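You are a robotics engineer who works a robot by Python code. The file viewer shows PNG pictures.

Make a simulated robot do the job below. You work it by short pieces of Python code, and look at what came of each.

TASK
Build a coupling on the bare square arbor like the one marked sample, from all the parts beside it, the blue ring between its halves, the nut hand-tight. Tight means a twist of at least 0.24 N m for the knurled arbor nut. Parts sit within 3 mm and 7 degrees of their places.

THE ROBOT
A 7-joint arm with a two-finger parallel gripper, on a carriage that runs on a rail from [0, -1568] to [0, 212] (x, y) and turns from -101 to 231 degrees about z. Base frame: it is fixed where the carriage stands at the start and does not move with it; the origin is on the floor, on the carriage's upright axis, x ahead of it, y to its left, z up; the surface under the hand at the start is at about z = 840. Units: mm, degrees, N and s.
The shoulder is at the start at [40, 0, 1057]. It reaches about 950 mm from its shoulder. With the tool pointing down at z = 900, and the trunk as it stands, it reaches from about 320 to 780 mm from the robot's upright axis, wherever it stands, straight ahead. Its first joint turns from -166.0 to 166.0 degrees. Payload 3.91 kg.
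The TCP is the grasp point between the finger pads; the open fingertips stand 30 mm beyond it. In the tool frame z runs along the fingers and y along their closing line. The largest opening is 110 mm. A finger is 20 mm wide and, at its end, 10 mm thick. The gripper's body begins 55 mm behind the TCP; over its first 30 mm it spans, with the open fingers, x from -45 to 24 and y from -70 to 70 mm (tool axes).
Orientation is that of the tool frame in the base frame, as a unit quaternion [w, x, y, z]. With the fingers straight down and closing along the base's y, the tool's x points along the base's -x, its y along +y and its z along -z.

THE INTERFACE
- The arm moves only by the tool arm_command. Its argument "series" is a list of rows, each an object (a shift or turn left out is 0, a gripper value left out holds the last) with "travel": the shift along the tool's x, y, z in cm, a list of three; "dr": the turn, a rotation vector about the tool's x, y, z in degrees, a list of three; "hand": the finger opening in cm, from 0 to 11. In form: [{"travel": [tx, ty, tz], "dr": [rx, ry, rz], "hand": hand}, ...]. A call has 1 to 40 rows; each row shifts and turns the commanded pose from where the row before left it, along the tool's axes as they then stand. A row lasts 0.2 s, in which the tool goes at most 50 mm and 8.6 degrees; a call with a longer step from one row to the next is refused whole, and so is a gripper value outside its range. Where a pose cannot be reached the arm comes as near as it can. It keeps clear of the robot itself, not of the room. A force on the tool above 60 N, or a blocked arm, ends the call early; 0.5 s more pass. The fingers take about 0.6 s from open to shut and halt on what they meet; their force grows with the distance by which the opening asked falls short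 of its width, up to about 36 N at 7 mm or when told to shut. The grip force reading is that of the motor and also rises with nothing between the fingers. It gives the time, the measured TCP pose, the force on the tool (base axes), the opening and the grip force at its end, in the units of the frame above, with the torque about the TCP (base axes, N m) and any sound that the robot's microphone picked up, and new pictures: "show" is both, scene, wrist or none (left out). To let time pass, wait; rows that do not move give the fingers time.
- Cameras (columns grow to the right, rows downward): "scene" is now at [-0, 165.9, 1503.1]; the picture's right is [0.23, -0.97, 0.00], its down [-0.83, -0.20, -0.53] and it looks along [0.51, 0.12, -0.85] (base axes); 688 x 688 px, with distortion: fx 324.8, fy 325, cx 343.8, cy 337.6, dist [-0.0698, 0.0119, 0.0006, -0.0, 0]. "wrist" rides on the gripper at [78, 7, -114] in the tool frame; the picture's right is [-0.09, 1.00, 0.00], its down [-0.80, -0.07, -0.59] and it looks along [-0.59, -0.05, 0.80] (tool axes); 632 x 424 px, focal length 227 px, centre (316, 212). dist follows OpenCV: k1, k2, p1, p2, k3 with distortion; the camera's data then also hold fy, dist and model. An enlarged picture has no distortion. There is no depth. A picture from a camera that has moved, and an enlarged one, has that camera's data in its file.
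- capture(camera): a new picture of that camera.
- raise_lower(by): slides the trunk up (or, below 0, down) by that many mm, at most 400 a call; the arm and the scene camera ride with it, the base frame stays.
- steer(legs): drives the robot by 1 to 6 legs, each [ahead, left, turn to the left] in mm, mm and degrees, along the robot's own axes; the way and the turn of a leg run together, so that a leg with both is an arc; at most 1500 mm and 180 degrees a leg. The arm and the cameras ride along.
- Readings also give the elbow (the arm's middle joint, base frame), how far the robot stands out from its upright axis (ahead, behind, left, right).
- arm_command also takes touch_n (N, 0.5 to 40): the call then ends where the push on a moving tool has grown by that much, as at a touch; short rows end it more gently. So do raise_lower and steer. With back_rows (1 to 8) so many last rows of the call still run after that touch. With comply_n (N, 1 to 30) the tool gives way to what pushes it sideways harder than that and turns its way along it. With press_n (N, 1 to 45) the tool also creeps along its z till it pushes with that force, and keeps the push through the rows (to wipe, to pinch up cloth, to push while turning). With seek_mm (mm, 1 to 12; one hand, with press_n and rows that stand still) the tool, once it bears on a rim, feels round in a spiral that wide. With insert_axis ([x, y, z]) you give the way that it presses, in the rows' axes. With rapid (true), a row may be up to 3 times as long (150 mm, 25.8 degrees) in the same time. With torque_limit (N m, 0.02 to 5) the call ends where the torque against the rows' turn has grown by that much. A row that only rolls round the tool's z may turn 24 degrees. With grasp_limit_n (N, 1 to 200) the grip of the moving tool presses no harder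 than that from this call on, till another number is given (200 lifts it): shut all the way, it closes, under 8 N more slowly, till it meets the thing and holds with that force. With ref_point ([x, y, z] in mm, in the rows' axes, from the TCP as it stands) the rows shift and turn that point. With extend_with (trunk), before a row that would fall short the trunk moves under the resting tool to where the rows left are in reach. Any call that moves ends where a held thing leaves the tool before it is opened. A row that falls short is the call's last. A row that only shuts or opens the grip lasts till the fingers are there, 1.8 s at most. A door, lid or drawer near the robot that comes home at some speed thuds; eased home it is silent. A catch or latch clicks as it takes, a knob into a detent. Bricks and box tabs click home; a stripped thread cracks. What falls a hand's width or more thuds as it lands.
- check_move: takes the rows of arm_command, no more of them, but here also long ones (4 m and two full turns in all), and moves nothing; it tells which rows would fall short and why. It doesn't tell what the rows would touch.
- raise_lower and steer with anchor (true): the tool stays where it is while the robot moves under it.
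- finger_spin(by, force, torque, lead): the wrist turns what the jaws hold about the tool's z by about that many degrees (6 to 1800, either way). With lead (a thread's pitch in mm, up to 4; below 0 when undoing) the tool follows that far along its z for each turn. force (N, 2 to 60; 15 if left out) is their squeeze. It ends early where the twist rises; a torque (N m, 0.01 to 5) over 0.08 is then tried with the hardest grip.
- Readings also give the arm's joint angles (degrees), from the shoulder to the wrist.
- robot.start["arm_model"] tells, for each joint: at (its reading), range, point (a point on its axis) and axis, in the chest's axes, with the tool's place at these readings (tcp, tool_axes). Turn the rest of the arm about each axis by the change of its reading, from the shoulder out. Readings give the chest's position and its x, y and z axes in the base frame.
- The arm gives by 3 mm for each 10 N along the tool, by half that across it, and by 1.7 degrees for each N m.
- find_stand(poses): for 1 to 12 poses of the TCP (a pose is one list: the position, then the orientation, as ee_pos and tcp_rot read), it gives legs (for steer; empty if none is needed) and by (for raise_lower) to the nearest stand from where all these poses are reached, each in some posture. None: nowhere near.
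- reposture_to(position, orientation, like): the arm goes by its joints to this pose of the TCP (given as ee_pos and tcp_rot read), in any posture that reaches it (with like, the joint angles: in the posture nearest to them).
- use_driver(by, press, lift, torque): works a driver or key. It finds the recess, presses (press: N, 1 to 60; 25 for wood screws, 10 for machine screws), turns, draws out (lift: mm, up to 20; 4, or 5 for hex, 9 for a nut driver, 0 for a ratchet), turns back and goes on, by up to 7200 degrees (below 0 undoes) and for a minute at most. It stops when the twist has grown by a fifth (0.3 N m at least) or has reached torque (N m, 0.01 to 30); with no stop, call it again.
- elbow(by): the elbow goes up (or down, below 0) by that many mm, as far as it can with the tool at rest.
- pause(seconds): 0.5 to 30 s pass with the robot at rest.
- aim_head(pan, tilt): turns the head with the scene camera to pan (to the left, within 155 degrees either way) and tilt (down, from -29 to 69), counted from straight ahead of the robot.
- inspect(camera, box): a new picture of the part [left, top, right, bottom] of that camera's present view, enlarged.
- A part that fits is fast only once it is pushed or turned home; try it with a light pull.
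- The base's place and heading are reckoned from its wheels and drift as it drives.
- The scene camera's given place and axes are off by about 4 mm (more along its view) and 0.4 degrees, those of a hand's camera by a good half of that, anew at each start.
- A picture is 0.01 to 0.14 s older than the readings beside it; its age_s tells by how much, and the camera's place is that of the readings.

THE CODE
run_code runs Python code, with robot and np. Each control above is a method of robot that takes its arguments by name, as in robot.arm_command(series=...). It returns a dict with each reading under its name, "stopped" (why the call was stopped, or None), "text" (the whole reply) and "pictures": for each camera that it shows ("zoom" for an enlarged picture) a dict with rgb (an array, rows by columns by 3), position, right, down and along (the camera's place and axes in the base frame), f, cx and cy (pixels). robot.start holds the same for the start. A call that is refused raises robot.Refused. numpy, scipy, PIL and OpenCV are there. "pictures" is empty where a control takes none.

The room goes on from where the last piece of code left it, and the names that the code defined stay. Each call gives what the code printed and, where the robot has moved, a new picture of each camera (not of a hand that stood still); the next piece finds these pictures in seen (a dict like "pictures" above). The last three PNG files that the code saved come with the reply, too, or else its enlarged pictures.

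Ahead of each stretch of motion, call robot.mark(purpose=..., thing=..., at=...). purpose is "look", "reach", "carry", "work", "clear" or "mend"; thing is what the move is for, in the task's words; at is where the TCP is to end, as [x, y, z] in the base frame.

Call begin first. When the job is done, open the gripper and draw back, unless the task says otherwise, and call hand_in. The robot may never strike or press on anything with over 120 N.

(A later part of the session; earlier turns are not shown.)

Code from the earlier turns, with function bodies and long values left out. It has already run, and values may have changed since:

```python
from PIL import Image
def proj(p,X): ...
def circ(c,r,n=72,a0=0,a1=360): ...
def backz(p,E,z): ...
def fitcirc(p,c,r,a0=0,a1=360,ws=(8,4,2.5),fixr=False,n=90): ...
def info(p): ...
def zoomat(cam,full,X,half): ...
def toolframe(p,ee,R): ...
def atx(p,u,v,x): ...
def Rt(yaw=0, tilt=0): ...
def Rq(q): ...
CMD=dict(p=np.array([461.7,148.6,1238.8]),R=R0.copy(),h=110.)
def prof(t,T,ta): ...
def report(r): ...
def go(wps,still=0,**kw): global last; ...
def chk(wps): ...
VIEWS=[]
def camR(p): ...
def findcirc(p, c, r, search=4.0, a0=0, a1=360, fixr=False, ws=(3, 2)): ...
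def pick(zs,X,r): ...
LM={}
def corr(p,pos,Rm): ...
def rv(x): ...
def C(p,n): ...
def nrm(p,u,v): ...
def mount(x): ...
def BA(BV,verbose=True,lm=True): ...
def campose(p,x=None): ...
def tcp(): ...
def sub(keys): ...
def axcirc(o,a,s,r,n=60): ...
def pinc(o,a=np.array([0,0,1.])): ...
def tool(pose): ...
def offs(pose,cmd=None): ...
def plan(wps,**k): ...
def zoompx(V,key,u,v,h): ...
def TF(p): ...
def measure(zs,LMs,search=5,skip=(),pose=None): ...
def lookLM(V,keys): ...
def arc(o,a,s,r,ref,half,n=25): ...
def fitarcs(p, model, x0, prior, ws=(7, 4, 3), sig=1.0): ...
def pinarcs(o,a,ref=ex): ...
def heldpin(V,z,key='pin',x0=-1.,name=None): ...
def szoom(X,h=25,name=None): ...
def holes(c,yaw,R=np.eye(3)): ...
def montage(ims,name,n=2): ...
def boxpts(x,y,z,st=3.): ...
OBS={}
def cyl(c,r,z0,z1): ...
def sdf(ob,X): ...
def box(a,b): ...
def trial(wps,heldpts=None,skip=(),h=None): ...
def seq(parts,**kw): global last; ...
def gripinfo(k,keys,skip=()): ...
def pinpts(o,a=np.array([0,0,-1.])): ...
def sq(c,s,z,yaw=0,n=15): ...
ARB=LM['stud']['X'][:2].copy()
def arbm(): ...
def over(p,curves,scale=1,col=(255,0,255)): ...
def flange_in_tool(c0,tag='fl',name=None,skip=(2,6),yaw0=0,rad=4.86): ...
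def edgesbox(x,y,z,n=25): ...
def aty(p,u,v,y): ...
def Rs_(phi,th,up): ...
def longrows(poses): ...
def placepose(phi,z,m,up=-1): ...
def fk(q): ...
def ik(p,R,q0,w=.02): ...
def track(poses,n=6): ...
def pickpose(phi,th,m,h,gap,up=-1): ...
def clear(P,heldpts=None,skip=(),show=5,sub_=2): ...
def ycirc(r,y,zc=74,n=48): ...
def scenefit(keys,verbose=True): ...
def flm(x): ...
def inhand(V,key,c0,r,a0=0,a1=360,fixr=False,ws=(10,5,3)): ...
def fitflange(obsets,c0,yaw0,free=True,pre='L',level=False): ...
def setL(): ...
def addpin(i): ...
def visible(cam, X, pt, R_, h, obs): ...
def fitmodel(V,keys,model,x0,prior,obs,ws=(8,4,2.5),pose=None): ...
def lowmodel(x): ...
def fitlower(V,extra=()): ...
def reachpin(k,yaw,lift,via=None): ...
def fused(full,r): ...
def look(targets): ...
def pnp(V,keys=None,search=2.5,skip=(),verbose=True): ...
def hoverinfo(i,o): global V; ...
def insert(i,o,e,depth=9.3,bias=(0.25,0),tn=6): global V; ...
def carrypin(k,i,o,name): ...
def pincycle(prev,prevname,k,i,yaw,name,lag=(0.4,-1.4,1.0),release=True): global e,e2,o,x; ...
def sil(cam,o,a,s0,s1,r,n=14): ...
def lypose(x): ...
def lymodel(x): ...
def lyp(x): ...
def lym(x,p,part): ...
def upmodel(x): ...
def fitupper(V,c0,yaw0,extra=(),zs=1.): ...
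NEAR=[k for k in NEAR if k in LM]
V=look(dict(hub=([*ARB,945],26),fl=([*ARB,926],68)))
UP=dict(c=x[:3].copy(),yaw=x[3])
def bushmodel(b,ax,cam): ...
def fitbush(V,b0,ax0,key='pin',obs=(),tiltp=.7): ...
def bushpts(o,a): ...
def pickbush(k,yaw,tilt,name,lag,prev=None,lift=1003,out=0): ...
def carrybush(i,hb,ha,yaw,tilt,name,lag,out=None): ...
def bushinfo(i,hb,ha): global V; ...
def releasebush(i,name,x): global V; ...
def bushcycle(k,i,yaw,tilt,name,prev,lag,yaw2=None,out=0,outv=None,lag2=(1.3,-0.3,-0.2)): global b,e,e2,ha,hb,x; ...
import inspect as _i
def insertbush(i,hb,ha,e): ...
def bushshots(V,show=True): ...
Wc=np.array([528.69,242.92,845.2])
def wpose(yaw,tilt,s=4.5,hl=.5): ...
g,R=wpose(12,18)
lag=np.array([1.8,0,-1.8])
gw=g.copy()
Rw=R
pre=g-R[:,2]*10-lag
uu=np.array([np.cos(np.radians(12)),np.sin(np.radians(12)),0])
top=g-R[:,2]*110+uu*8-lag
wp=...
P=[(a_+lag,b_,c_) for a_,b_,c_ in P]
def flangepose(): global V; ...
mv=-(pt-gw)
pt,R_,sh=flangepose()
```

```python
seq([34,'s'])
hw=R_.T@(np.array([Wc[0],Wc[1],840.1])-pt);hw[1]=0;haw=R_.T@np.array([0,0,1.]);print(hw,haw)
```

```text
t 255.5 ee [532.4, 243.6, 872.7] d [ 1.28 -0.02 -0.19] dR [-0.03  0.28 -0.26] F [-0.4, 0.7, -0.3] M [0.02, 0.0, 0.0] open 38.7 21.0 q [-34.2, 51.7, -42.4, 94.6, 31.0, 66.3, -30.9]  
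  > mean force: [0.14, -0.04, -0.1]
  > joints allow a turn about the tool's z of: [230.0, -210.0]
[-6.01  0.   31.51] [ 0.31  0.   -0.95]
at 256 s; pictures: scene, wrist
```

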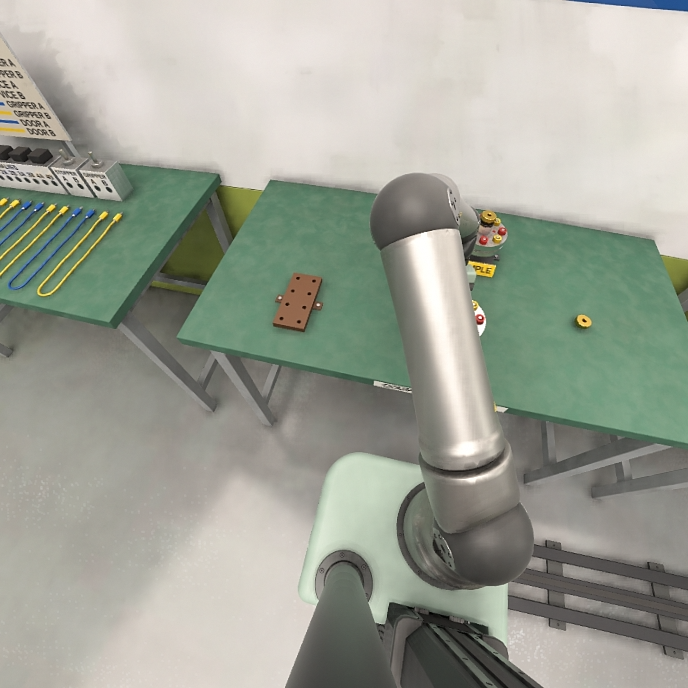

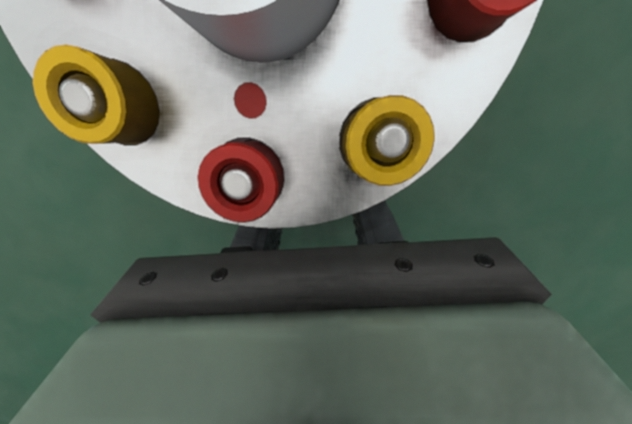

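```python
OBS.pop('washer');LM.pop('washer',None)
ur=np.array([np.cos(np.radians(16)),np.sin(np.radians(16)),0])
def wpts(hw,ha,r=20,t=5.5):
    e1=np.cross(ha,[0,1.,0]);e1/=np.linalg.norm(e1);e2_=np.cross(ha,e1);a=np.linspace(0,2*np.pi,48,endpoint=False)
    C=r*(np.cos(a)[:,None]*e1+np.sin(a)[:,None]*e2_);return np.vstack([hw+C,hw+C+ha*t])
tgtw=np.array([*ARB,969.5])-Rw@hw-np.array([2,0,-1.])
robot.mark(purpose='carry',thing='washer',at=(tgtw-[0,0,17]).tolist())
wp=[dict(p=CMD['p']+[0,0,5],v=25,ta=.25),dict(p=CMD['p']+ur*30+[0,0,22],v=60,ov=.25)]
rows,P=plan(wp);clear([(a_+[1.6,0,-1],b_,40) for a_,b_,c_ in P],wpts(hw,haw),skip=['table'])
seq([wp])
def washerinfo(hw,haw,arb=False):
    global V
    c=CMD['p']+CMD['R']@hw
    V=look(dict(w=(c+[0,0,3],30),**(dict(fl=(UP['c'],68),hub=([*ARB,945],26)) if arb else {})));pnp(V,[k for k in NEAR if k!='stud'],verbose=False)
    pt,R_=tool(V['fit']);c=pt+R_@hw;a=R_@haw;p=corr(V['z']['w'],*V['fit'])
    g=(255*(p['rgb']/255.)**.6).astype(np.uint8)
    over(dict(p,rgb=g),[axcirc(c,a,5.2,20),axcirc(c,a,5.2,6.2),axcirc(c,a,0,20)],2).save('b.png');return p,c,a
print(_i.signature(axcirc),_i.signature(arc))
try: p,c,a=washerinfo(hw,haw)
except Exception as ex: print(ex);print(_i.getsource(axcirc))
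```

```text
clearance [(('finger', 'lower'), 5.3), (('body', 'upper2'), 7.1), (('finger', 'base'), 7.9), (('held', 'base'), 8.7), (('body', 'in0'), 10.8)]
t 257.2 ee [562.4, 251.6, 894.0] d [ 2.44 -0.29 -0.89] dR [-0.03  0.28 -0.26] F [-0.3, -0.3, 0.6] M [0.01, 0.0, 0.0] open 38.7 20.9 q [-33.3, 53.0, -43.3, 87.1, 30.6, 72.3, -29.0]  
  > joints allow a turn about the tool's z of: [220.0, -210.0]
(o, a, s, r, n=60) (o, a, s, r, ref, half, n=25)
at 257 s; pictures: scene, wrist, b.png
```

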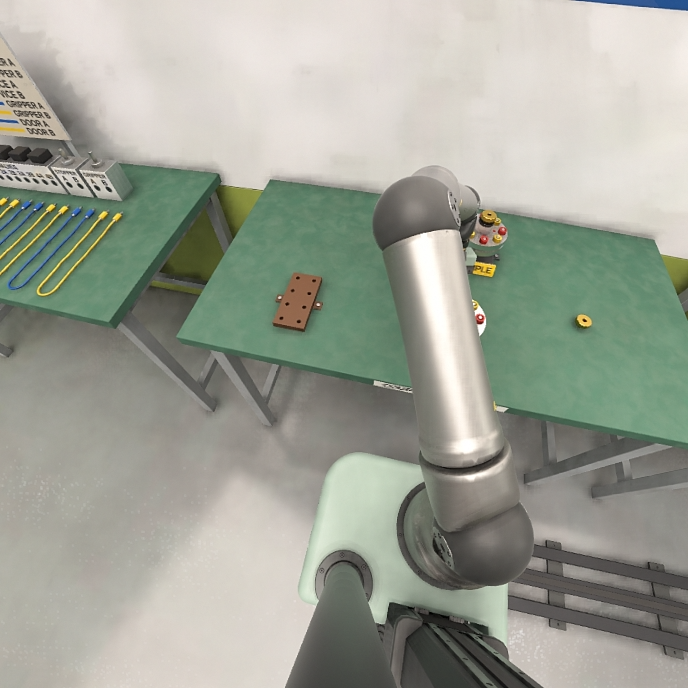

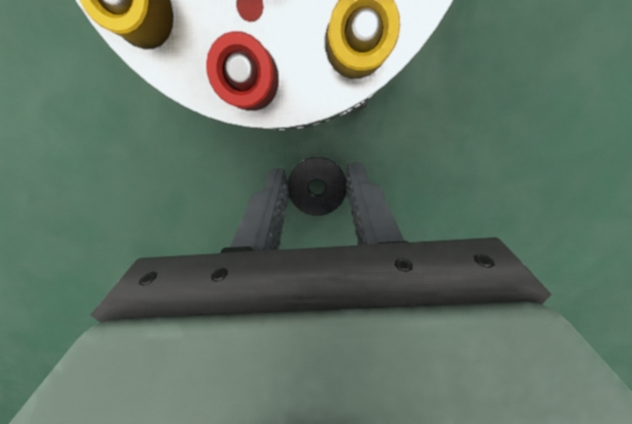

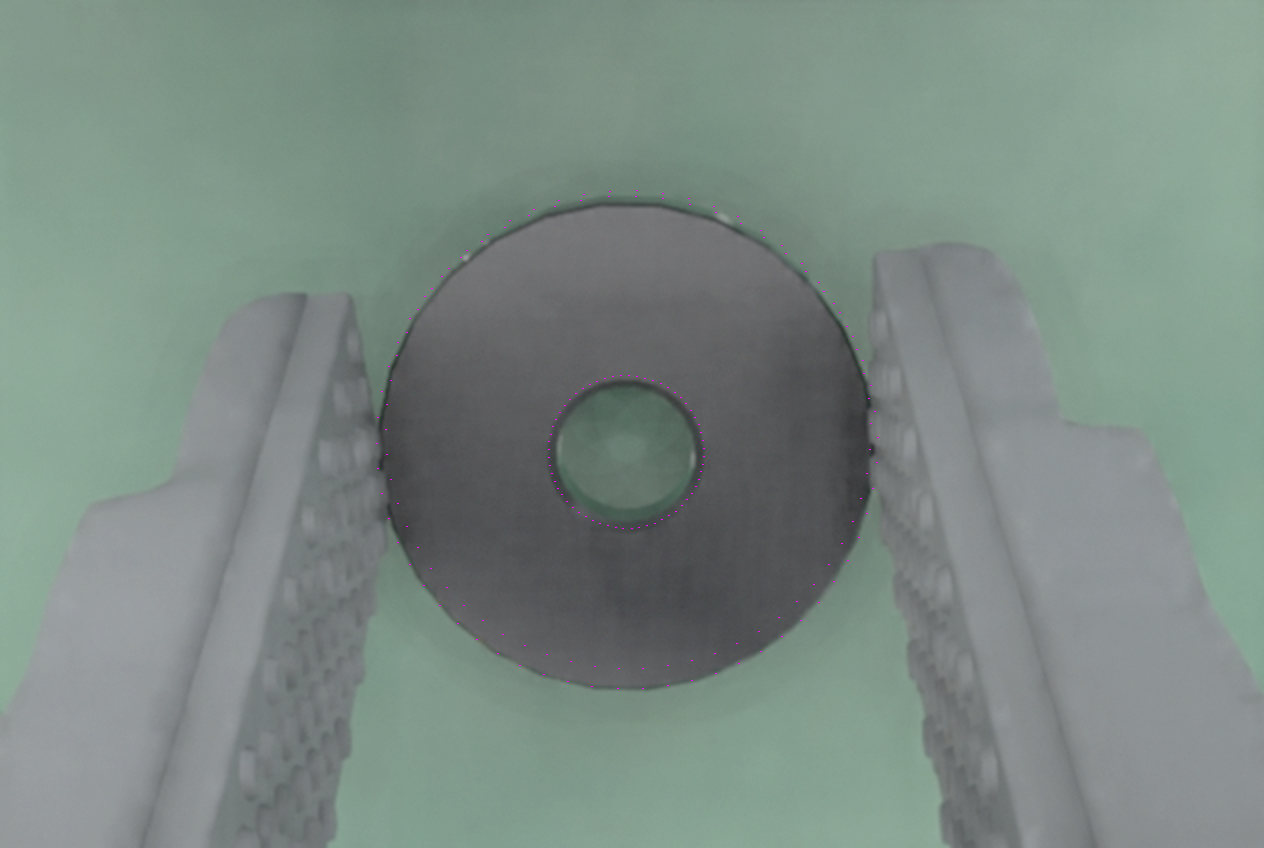

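```python
ztop=976-(Rw@hw)[2]
wp=[dict(p=[CMD['p'][0],CMD['p'][1],ztop],v=130),dict(p=[tgtw[0],tgtw[1],ztop],v=130,ov=.6),dict(p=tgtw,v=40,ov=.3)]
rows,P=plan(wp);c_=clear([(a_+[2,0,-1],b_,40) for a_,b_,c_ in P],wpts(hw,haw),skip=['table'])
assert c_>3
seq([wp])
def washerfit():
    p,c,a=washerinfo(hw,haw,arb=True)
    c2,r2,e_,E=fitcirc(p,c+a*5.2,19.9,ws=(6,3));cb,rb,eb,E=fitcirc(p,c+a*5.2,5.8,ws=(4,2.5))
    x=fitupper(V,UP['c'],UP['yaw'],[OBS['in%d'%j] for j in range(8)]+[OBS['stud'],cyl(c,20.5,c[2],c[2]+6)],zs=.5)
    print('washer',c,'fit',c2,r2,e_,'bore',cb,rb,eb,'true-cmd',offs(V['fit'])[0])
    g=(255*(p['rgb']/255.)**.6).astype(np.uint8)
    over(dict(p,rgb=g),[circ(c2,r2),circ(cb,rb),circ([*ARB,965.5],3.6),circ([*ARB,963],5)],2).save('b.png');return p,c,c2,x
p,c,c2,x=washerfit();print(LM['stud'])
```

```text
clearance [(('held', 'stud'), 9.3), (('finger', 'stud'), 15.9), (('held', 'lower'), 16.2), (('held', 'upper2'), 16.5), (('held', 'uhub2'), 17.8)]
t 259.9 ee [463.7, 223.9, 1001.1] d [ 1.77  0.82 -1.22] dR [-0.03  0.28 -0.26] F [-0.2, 0.0, -0.5] M [0.0, 0.0, -0.03] open 38.7 21.0 q [-43.7, 32.5, -52.7, 105.6, 20.2, 72.9, -29.2]  
  > joints allow a turn about the tool's z of: [240.0, -160.0]
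upper [459.36 222.39 927.54  -0.25  -0.16   0.04] e 0.26 196
washer [459.86 222.63 969.8 ] fit [460.02 222.62 975.  ] 19.80510616021236 0.03690564621308212 bore [459.67 222.67 975.  ] 5.73213858558721 0.07508912682684565 true-cmd [ 2.04  0.31 -0.72]
{'X': array([460.  , 222.25, 965.47]), 'r': 4.0}
at 260 s; pictures: scene, wrist, b.png
```

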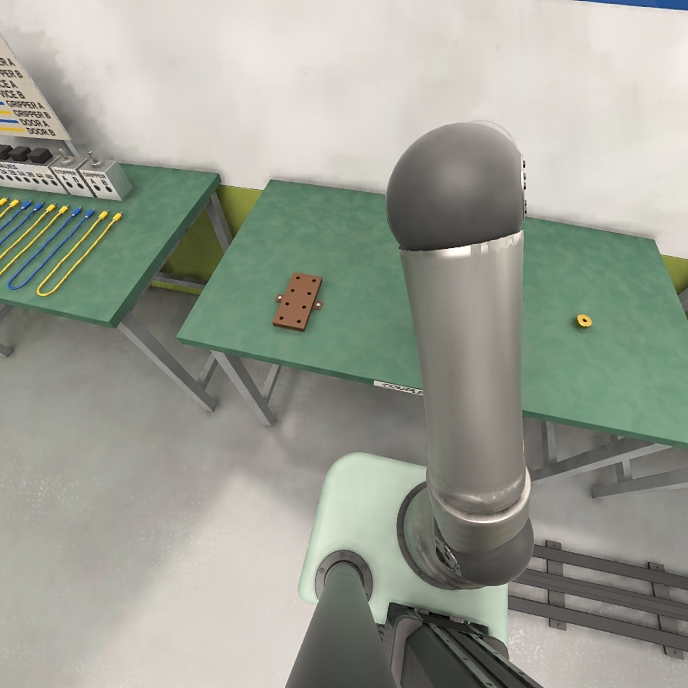

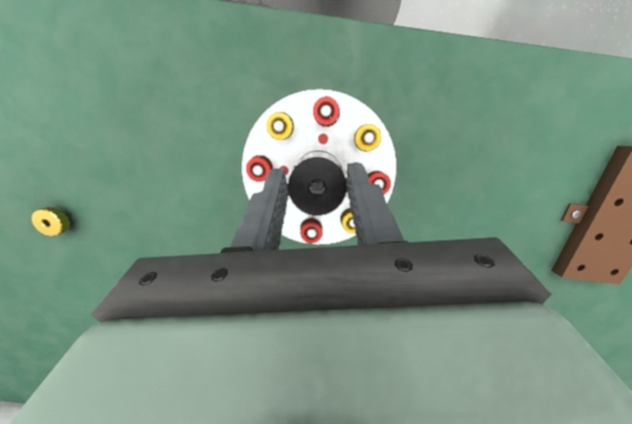

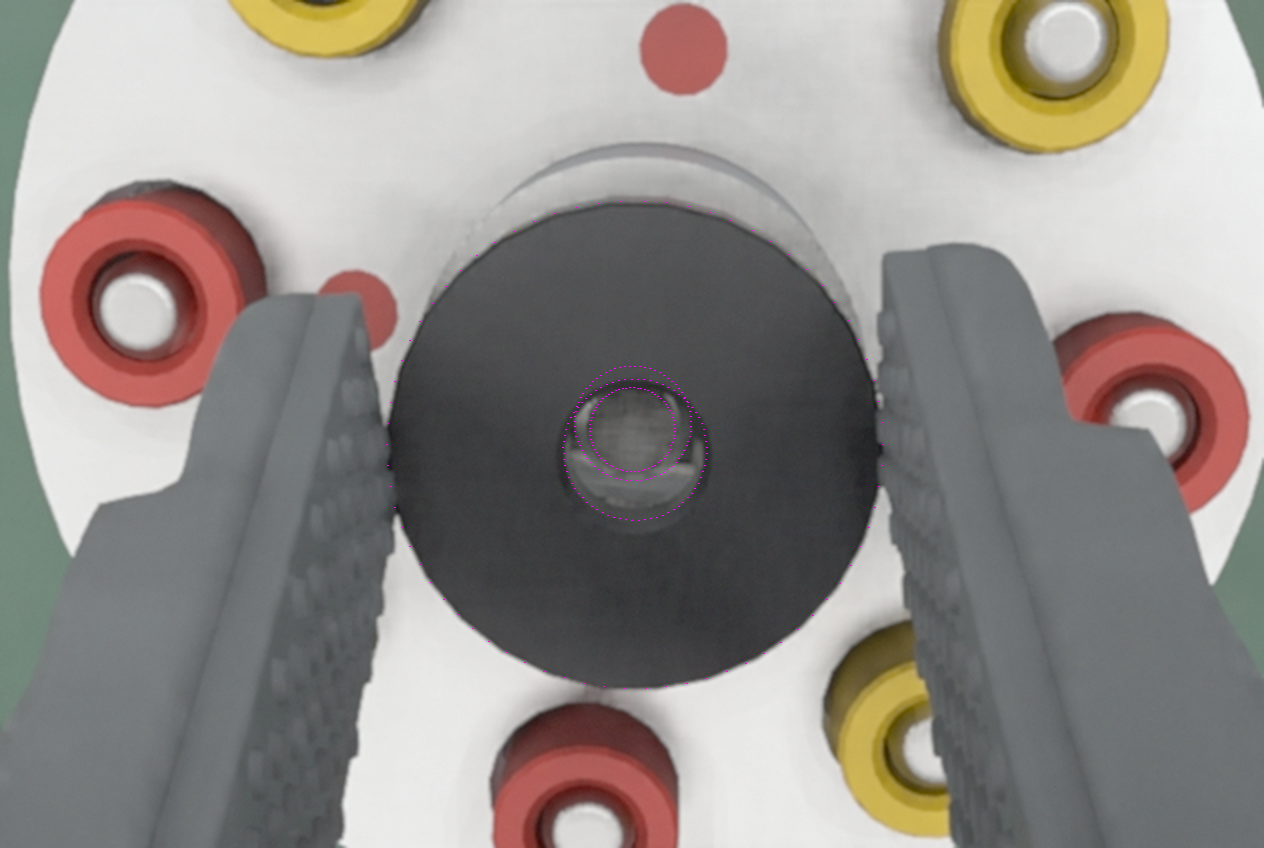

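```python
fc=corr(V['full'],*V['fit']);pn1=corr(zoomat('wrist',fc,np.array([582,-120,850.]),35),*V['fit']);Image.fromarray(pn1['rgb']).resize((1264,848),Image.LANCZOS).save('a.png')
p1=CMD['p']+[0.05,-.3,-2]
seq([[dict(p=p1,v=20,ta=.15),dict(p=p1+[0,0,-15.2],v=20,ta=.2,ov=.1)]],touch_n=4)
p,c,c2,x=washerfit()
```

```text
t 261.3 ee [464.6, 221.9, 997.0] d [ 2.62 -0.88  0.  ] dR [-0.03  0.28 -0.26] F [-0.2, -0.1, -0.3] M [-0.03, 0.0, 0.03] open 38.7 20.8 q [-43.3, 32.9, -52.3, 105.9, 20.4, 72.2, -29.4] STOP stopped in row 4: the force on the tool changed by as much as was asked; the commanded pose now lies on the row's line, as far along as the tool got
  > joints allow a turn about the tool's z of: [240.0, -160.0]
  > stopped in row 4: the force on the tool changed by as much as was asked; the commanded pose now lies on the row's line, as far along as the tool got
upper [459.4  222.04 927.55  -0.22  -0.13   0.04] e 0.26 186
washer [460.01 221.2  964.48] fit [460.16 221.2  969.68] 19.807759540415113 0.03467505717824082 bore [460.19 221.22 969.68] 5.505573488503236 0.02913609982692833 true-cmd [ 2.11 -0.84 -0.71]
at 261 s; pictures: scene, wrist, a.png, b.png
```

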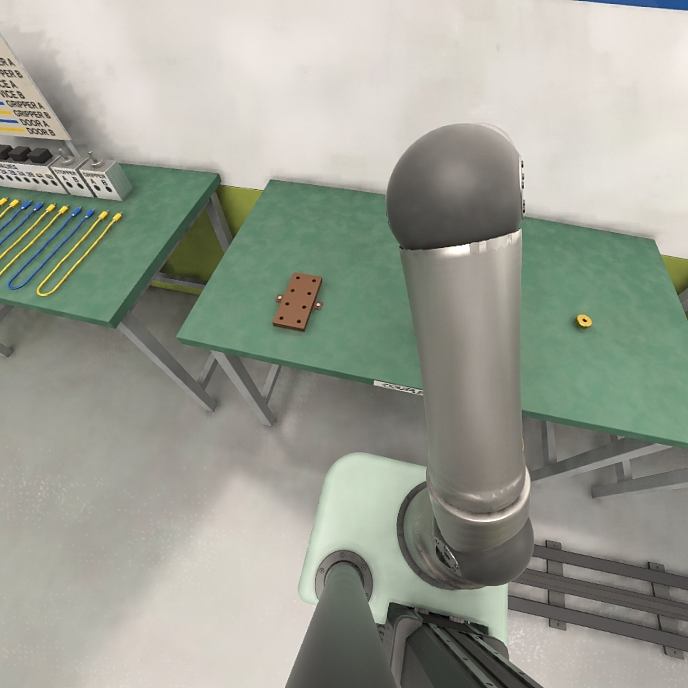

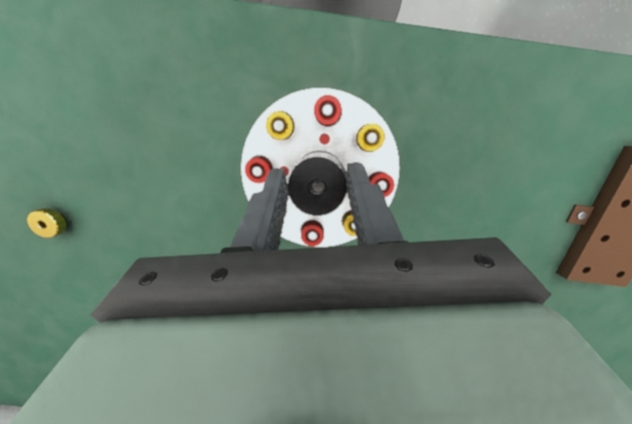

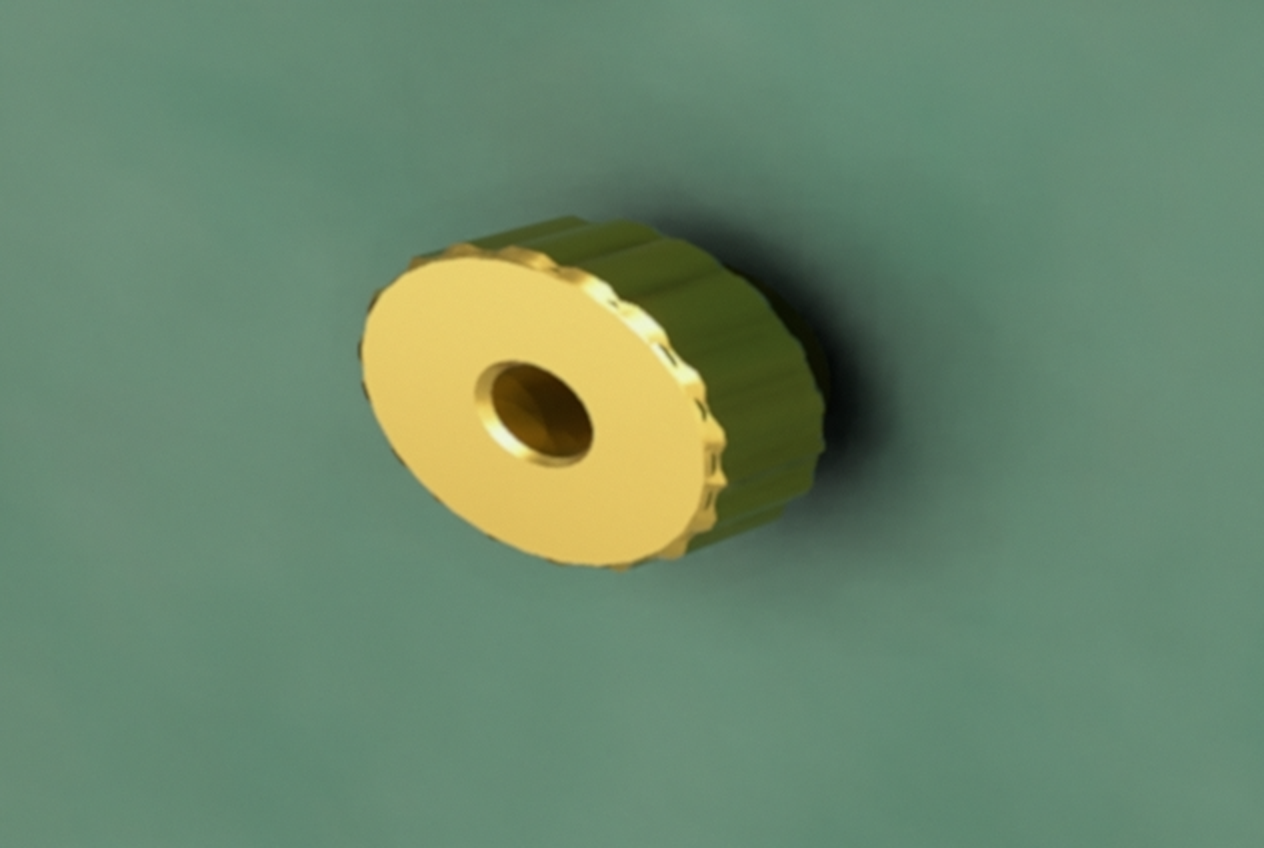

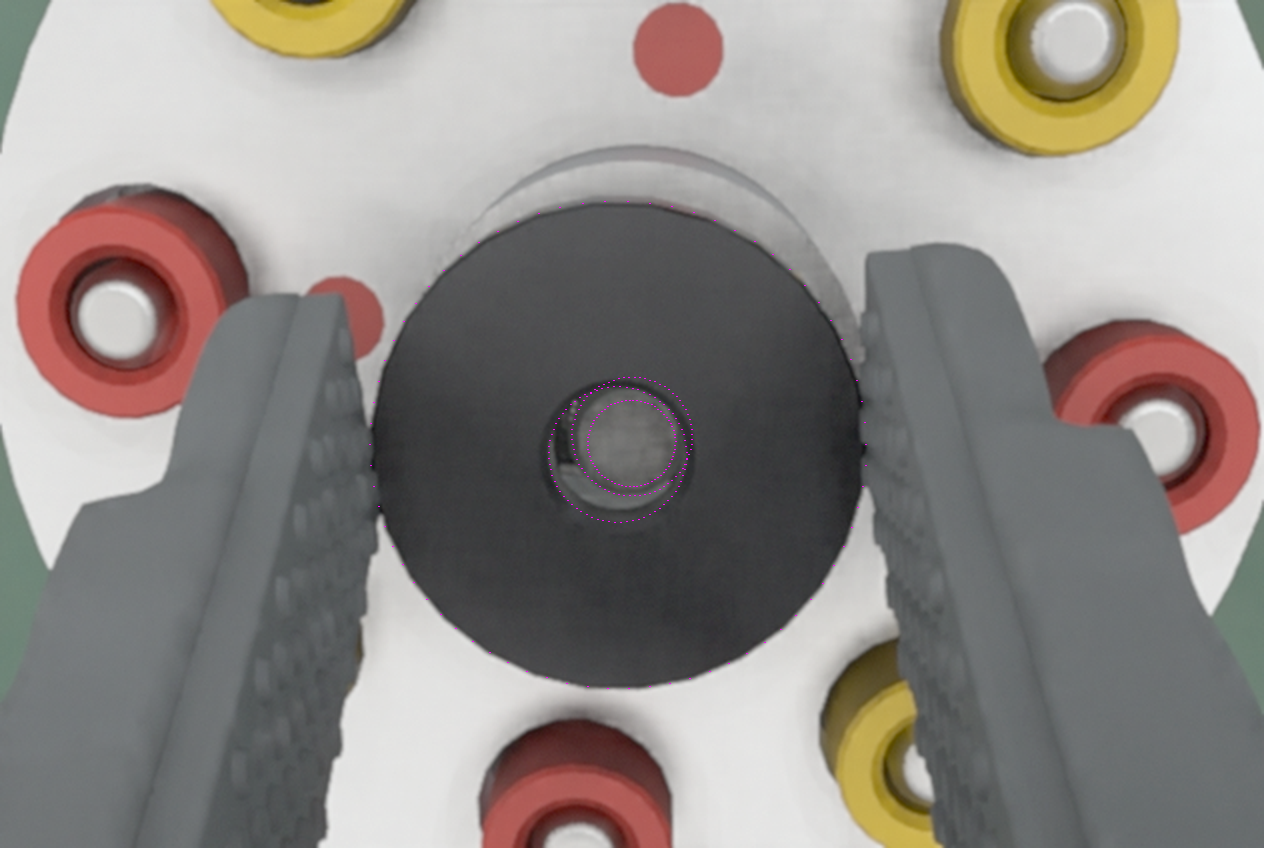

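```python
p1=CMD['p']+[-.1,.7,0]
seq([[dict(p=p1,v=10,ta=.15),dict(p=p1+[0,0,-11.9],v=16,ta=.2,ov=0)]],touch_n=5)
p,c,c2,x=washerfit()
```

```text
t 263.0 ee [465.4, 224.6, 985.0] d [ 3.52  1.12 -0.1 ] dR [-0.03  0.28 -0.26] F [-0.7, -0.5, -0.4] M [-0.03, 0.01, 0.03] open 38.7 20.9 q [-42.8, 33.8, -51.4, 106.5, 21.2, 70.8, -29.7]  
  > joints allow a turn about the tool's z of: [240.0, -160.0]
upper [459.62 222.69 927.83  -0.21  -0.12   0.08] e 0.27 202
washer [460.41 223.03 952.95] fit [460.56 223.01 958.15] 19.835705234953615 0.05526112731178401 bore [460.87 222.9  958.15] 5.681989813017434 0.07498832192855787 true-cmd [ 2.61  0.29 -0.34]
at 263 s; pictures: scene, wrist, b.png
```

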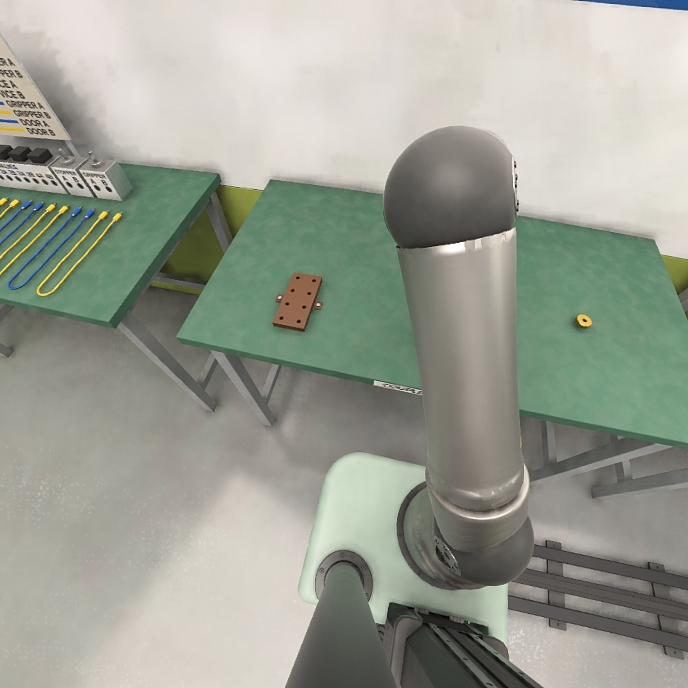

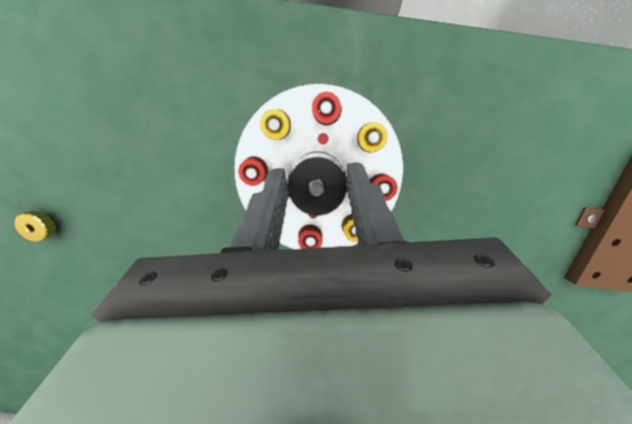

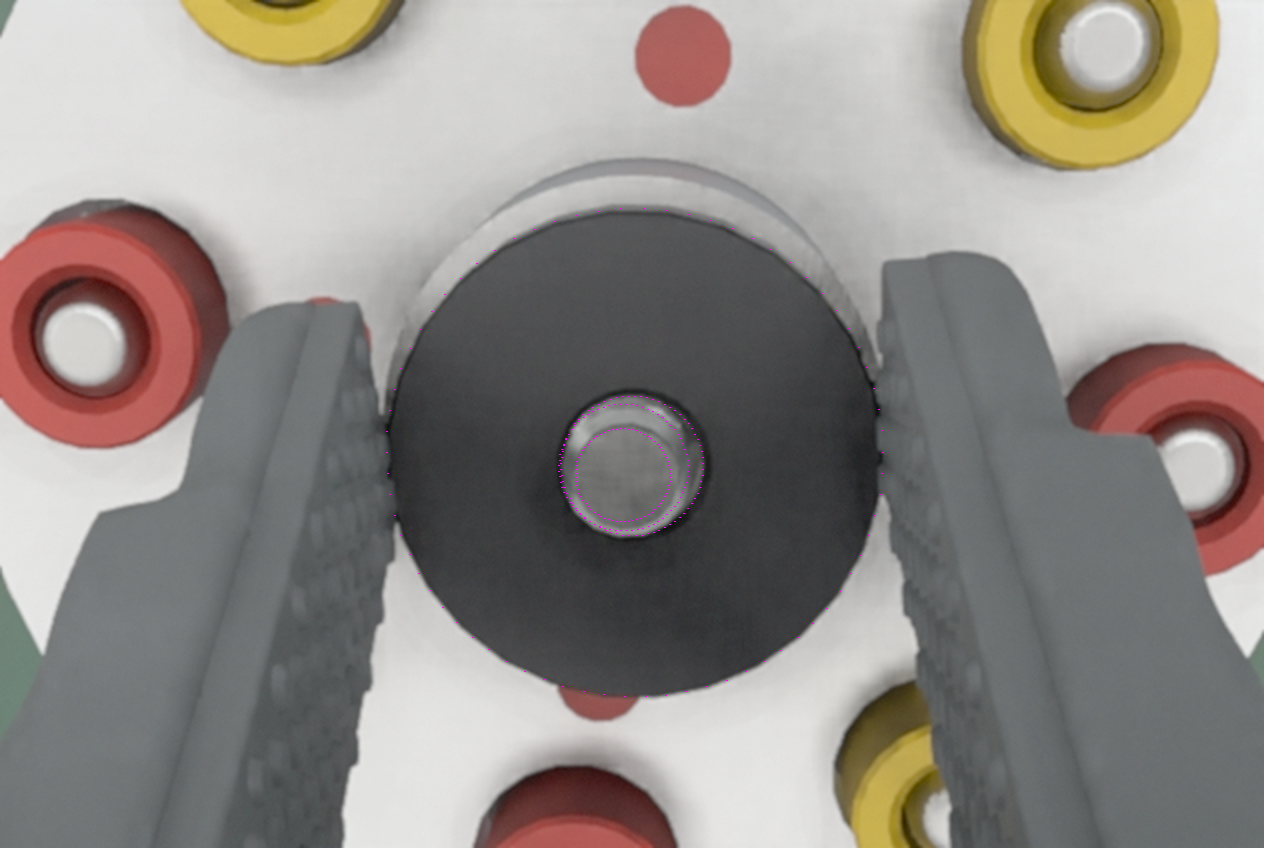

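```python
robot.mark(purpose='clear',thing='washer',at=CMD['p'].tolist())
seq([52,'s'])
OBS['washer2']=cyl([*ARB,951.5],20.5,951.5,957.3)
V=look(dict(w=([*ARB,957],30),nut=([582,-120,850.],30)));pnp(V,NEAR,verbose=False)
pn2=corr(V['z']['nut'],*V['fit']);pn3=szoom(np.array([582,-120,850.]),18)
Image.fromarray(V['z']['w']['rgb']).save('c.png')
def nutmodel(x,cam):
    c=np.array([x[0],x[1],x[2]]);return [circ(c,x[3],60),circ(c,x[4],30)]
pics=[pn1,pn2,pn3]
W=Image.new('RGB',(632*2+424,424))
for j,p in enumerate(pics): W.paste(over(p,[circ([582,-120,858],17.5),circ([582,-120,858],6)],1).resize((632 if j<2 else 424,424)),(632*j,0))
W.save('a.png')
```

```text
t 263.7 ee [465.4, 224.7, 985.0] d [ 3.52  1.22 -0.1 ] dR [-0.03  0.28 -0.26] F [0.1, -0.5, 0.9] M [0.0, -0.03, -0.01] open 51.9 0.2 q [-42.8, 33.8, -51.4, 106.5, 21.2, 70.8, -29.7]  
  > mean force: [-0.11, 0.06, -0.38]
  > joints allow a turn about the tool's z of: [240.0, -160.0]
at 264 s; pictures: scene, wrist, c.png, a.png
```

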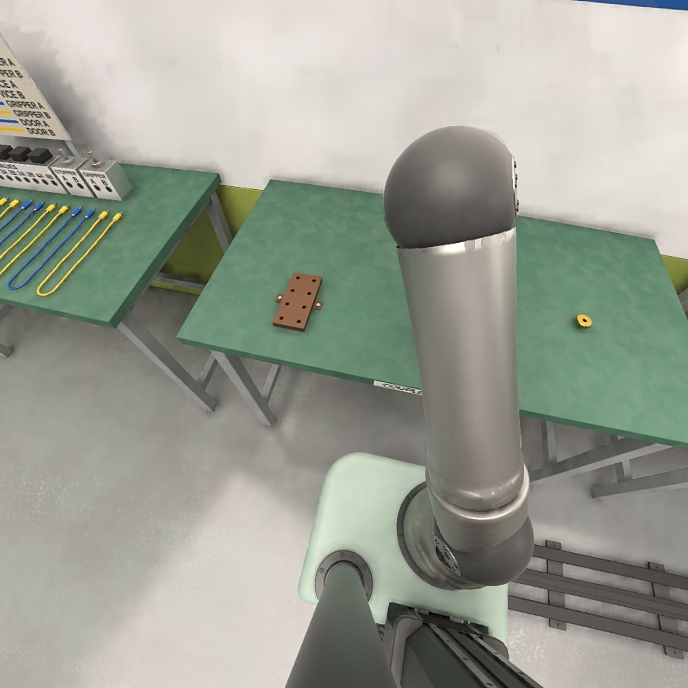

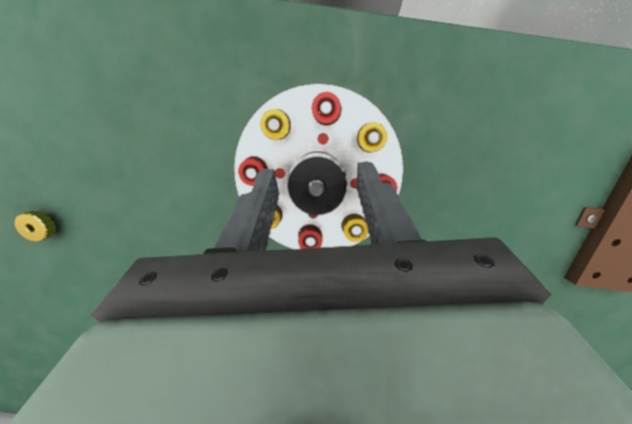

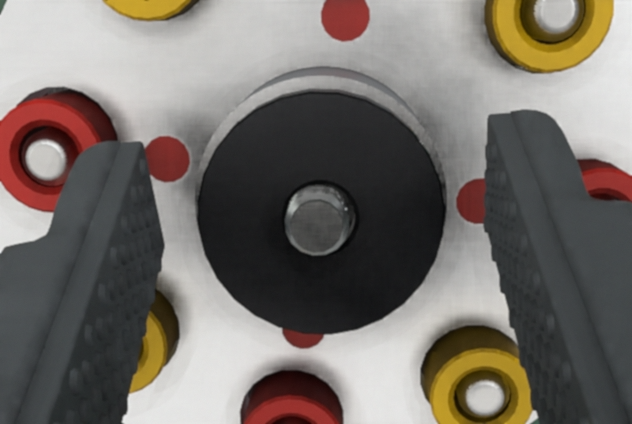

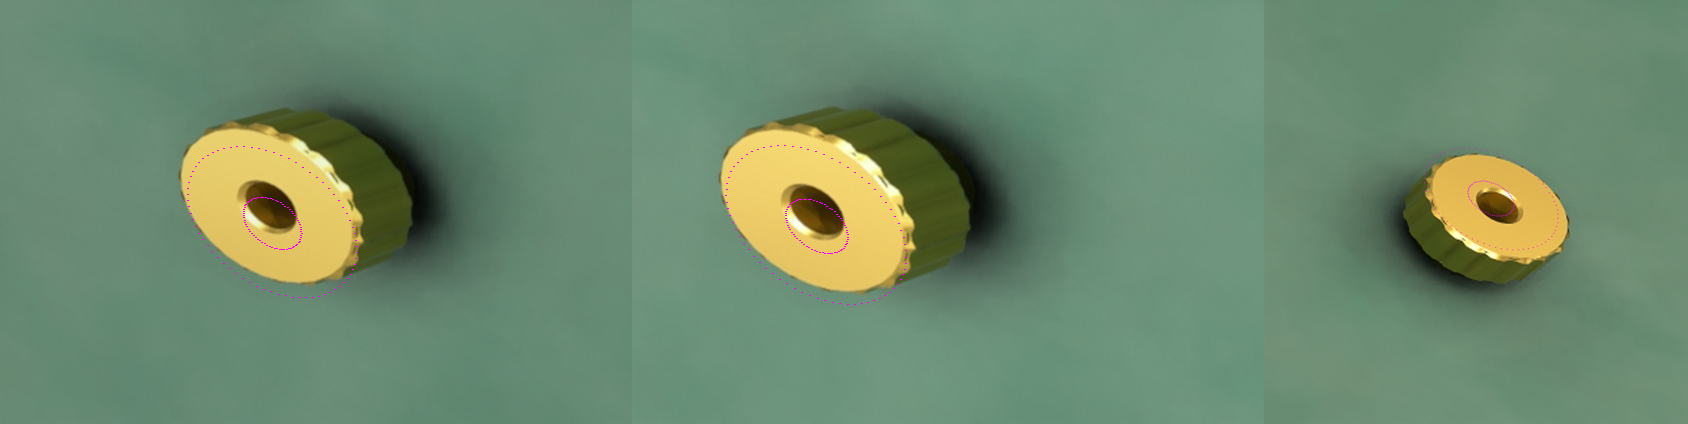

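```python
rays=[]
for p in pics:
    c,r,e_,n=findcirc(p,[579,-121,860],17.8,6,ws=(4,3))
    cb,rb,eb,n=findcirc(p,c,6,1.5,ws=(3,2))
    print(c,r,e_,cb,rb);rays.append((p['position'],c-p['position']))
def isect(rays):
    A=np.zeros((3,3));b_=np.zeros(3)
    for o,d in rays:
        d=d/np.linalg.norm(d);M=np.eye(3)-np.outer(d,d);A+=M;b_+=M@o
    return np.linalg.solve(A,b_)
print(isect(rays))
for o,d in rays: print(o,d[:2]/-d[2])
W=Image.new('RGB',(1264,424));j=0
for V_ in VIEWS:
    if 'fit' in V_ and V_['r']['clock'] in(190.2,222.3,231.9):
        fc=corr(V_['full'],*V_['fit']);print(V_['r']['clock'],proj(fc,np.array([579,-121,860.])))
```

```text
[ 576.99 -117.62  860.  ] 17.50488586417994 0.1809766404238281 [ 577.04 -117.69  860.  ] 6.076125693174865
[ 577.51 -117.21  860.  ] 17.475350343608863 0.18013580557499925 [ 577.56 -117.29  860.  ] 6.079787090565219
[ 578.23 -120.46  860.  ] 17.599782728118353 0.26630248850356925 [ 578.27 -120.47  860.  ] 6.160308865443723
[ 579.31 -121.57  857.37]
[ 427.31  221.91 1123.24] [ 0.57 -1.29]
[ 427.72  222.26 1106.35] [ 0.61 -1.38]
[   1.06  368.94 1511.42] [ 0.89 -0.75]
190.2 [[358.37 249.05]]
222.3 [[215.38 300.85]]
231.9 [[-18.24 191.2 ]]
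at 264 s; pictures: none, as the robot has not moved
```

```python
NX=np.array([578.6,-120.2,858.5]);OBS['nut']=cyl(NX,19.5,840,861)
Rn=Rt(12,0);lag=np.array([1.5,-.2,-1.5]);pre=np.array([NX[0],NX[1],900.])-lag
wp=[dict(p=CMD['p']+[0,0,24],v=110),dict(p=[pre[0],pre[1],CMD['p'][2]+24],R=Rn,h=54,ov=.3),dict(p=pre,v=130,ov=.9)]
rows,P=plan(wp);c_=clear([(a_+lag,b_,h_) for a_,b_,h_ in P]);chk(wp)
assert c_>4
robot.mark(purpose='reach',thing='knurled arbor nut',at=[NX[0],NX[1],877])
seq([wp])
V=look(dict(nut=(NX-[0,0,6],28)));V['fit']=V['pose'];pn4=corr(V['z']['nut'],*V['fit'])
c,r,e_,n=findcirc(pn4,NX,17.6,5,ws=(4,3));cb,rb,eb,n=findcirc(pn4,c,6,1.5,ws=(3,2));print(c,r,e_,cb,rb)
rays.append((pn4['position'],c-pn4['position']));print(isect(rays),isect([rays[0],rays[1],rays[3]]),isect(rays[2:]),offs(V['fit']))
over(pn4,[circ(c,r),circ(cb,rb)],2).save('b.png')
```

```text
clearance [(('finger', 'washer2'), 5.2), (('finger', 'uhub2'), 6.1), (('finger', 'stud'), 10.7), (('finger', 'nut'), 11.7), (('finger', 'top2'), 17.4)]
17 every row is in reach
t 267.7 ee [578.6, -119.9, 898.4] d [ 1.5  0.1 -3.1] dR [ 0.2   0.25 -0.18] F [0.1, 0.1, -0.2] M [-0.01, -0.03, 0.03] open 54.0 0.0 q [8.1, 55.9, -40.8, 75.5, 37.7, 62.4, -65.6]  
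  > joints allow a turn about the tool's z of: [250.0, -160.0]
[ 578.56 -120.12  858.5 ] 17.544713908836055 0.20372016871320067 [ 578.56 -120.11  858.5 ] 6.090912706694456
[ 578.6  -120.34  858.4 ] [ 578.54 -120.11  858.03] [ 577.76 -120.19  860.37] (array([ 1.29, -0.54, -3.45]), array([ 0.15,  0.3 , -0.16]))
at 268 s; pictures: scene, wrist, b.png
```

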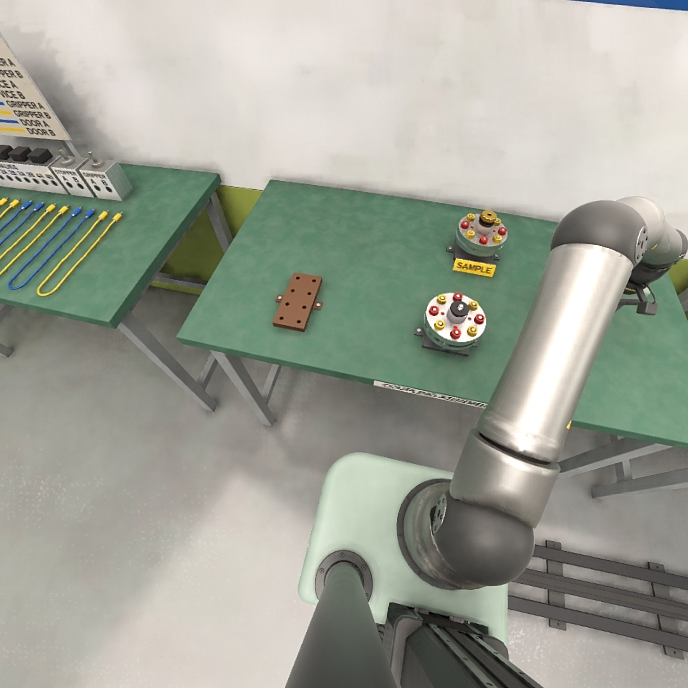

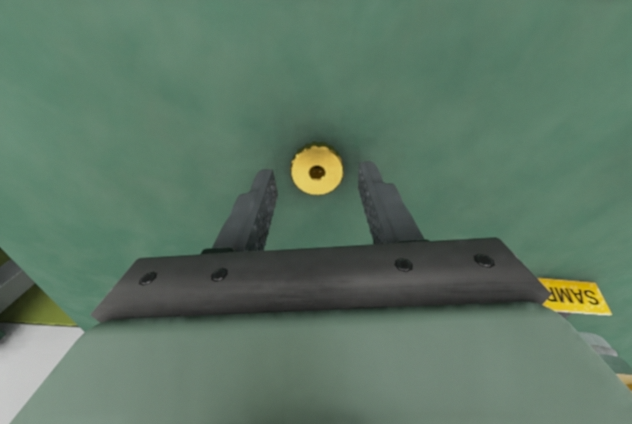

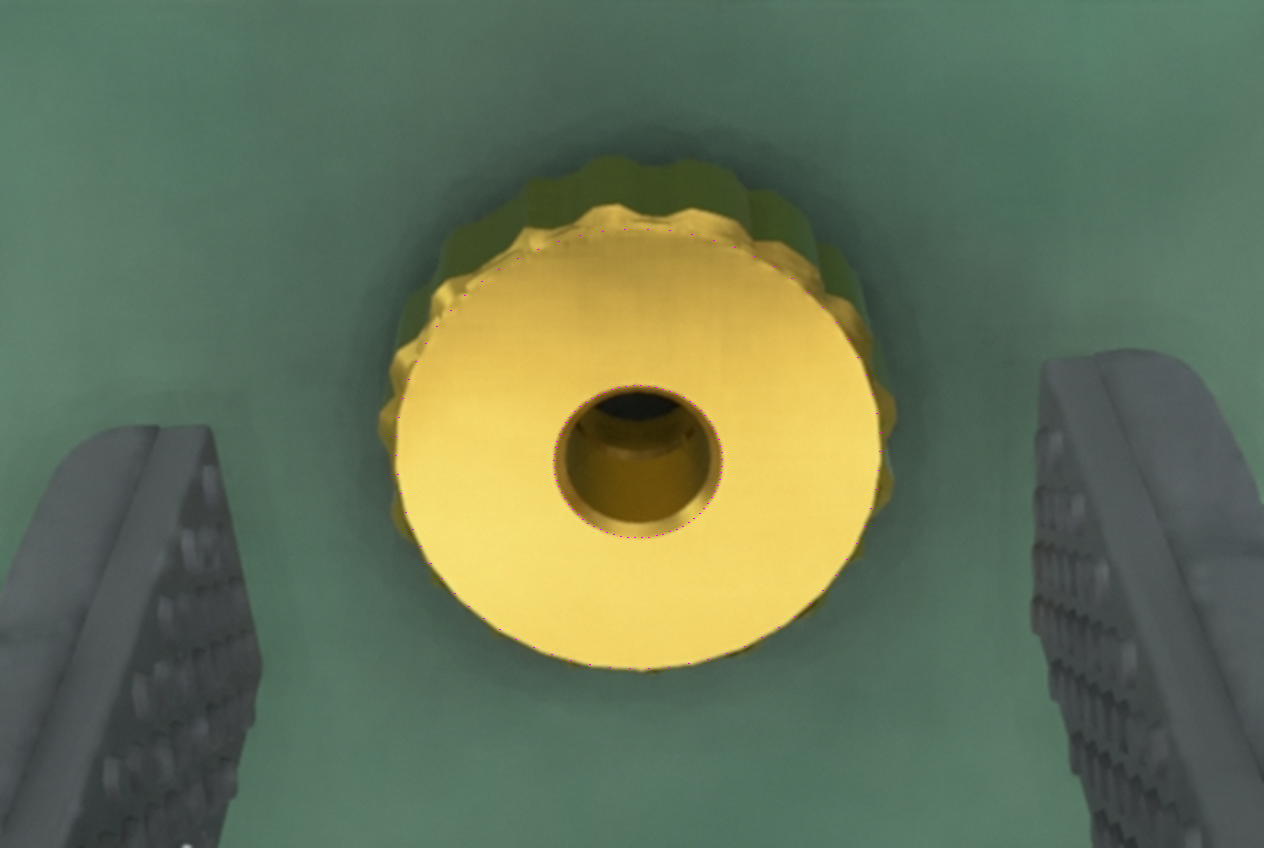

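```python
NX=np.array([578.55,-120.11,858.2]);pt,R_=tool(V['fit'])
mv=np.array([NX[0],NX[1],875.6])-pt
seq([[dict(p=CMD['p']+mv,v=45,ta=.3,h=46)]])
def nutinfo(z=None):
    global V
    V=look(dict(nut=(CMD['p']+CMD['R']@hn,28)));V['fit']=V['pose'];p=corr(V['z']['nut'],*V['fit']);pt,R_=tool(V['fit'])
    c0=pt+R_@hn
    if z is not None:c0[2]=z
    c,r,e_,n=findcirc(p,c0,17.55,3,ws=(4,3));cb,rb,eb,n=findcirc(p,c,6.08,1.5,ws=(3,2))
    over(p,[circ(c,r),circ(cb,rb)],2).save('b.png');print('nut',c,r,cb,rb,'in tool',R_.T@(cb-pt),'true-cmd',*offs(V['fit']));return R_.T@(cb-pt)
hn=np.array([0,0,17.4]);h_=nutinfo(858.2)
if abs(h_[0])<.6 and abs(h_[1])<1.5:
    seq([31,'s']);hn=h_.copy();hn=nutinfo()
```

```text
t 268.8 ee [579.0, -120.4, 875.8] d [ 1.74 -0.83 -3.25] dR [ 0.32  0.26 -0.18] F [-0.2, 0.3, 0.1] M [-0.03, 0.0, -0.02] open 46.1 0.0 q [8.6, 57.7, -39.6, 75.6, 38.3, 60.4, -65.8]  
  > joints allow a turn about the tool's z of: [250.0, -160.0]
nut [ 578.16 -120.19  858.2 ] 17.58254366922498 [ 578.16 -120.19  858.2 ] 6.10141192888556 in tool [ 1.   -0.14 17.33] true-cmd [ 1.96 -0.39 -3.52] [ 0.37  0.37 -0.16]
at 269 s; pictures: scene, wrist, b.png
```

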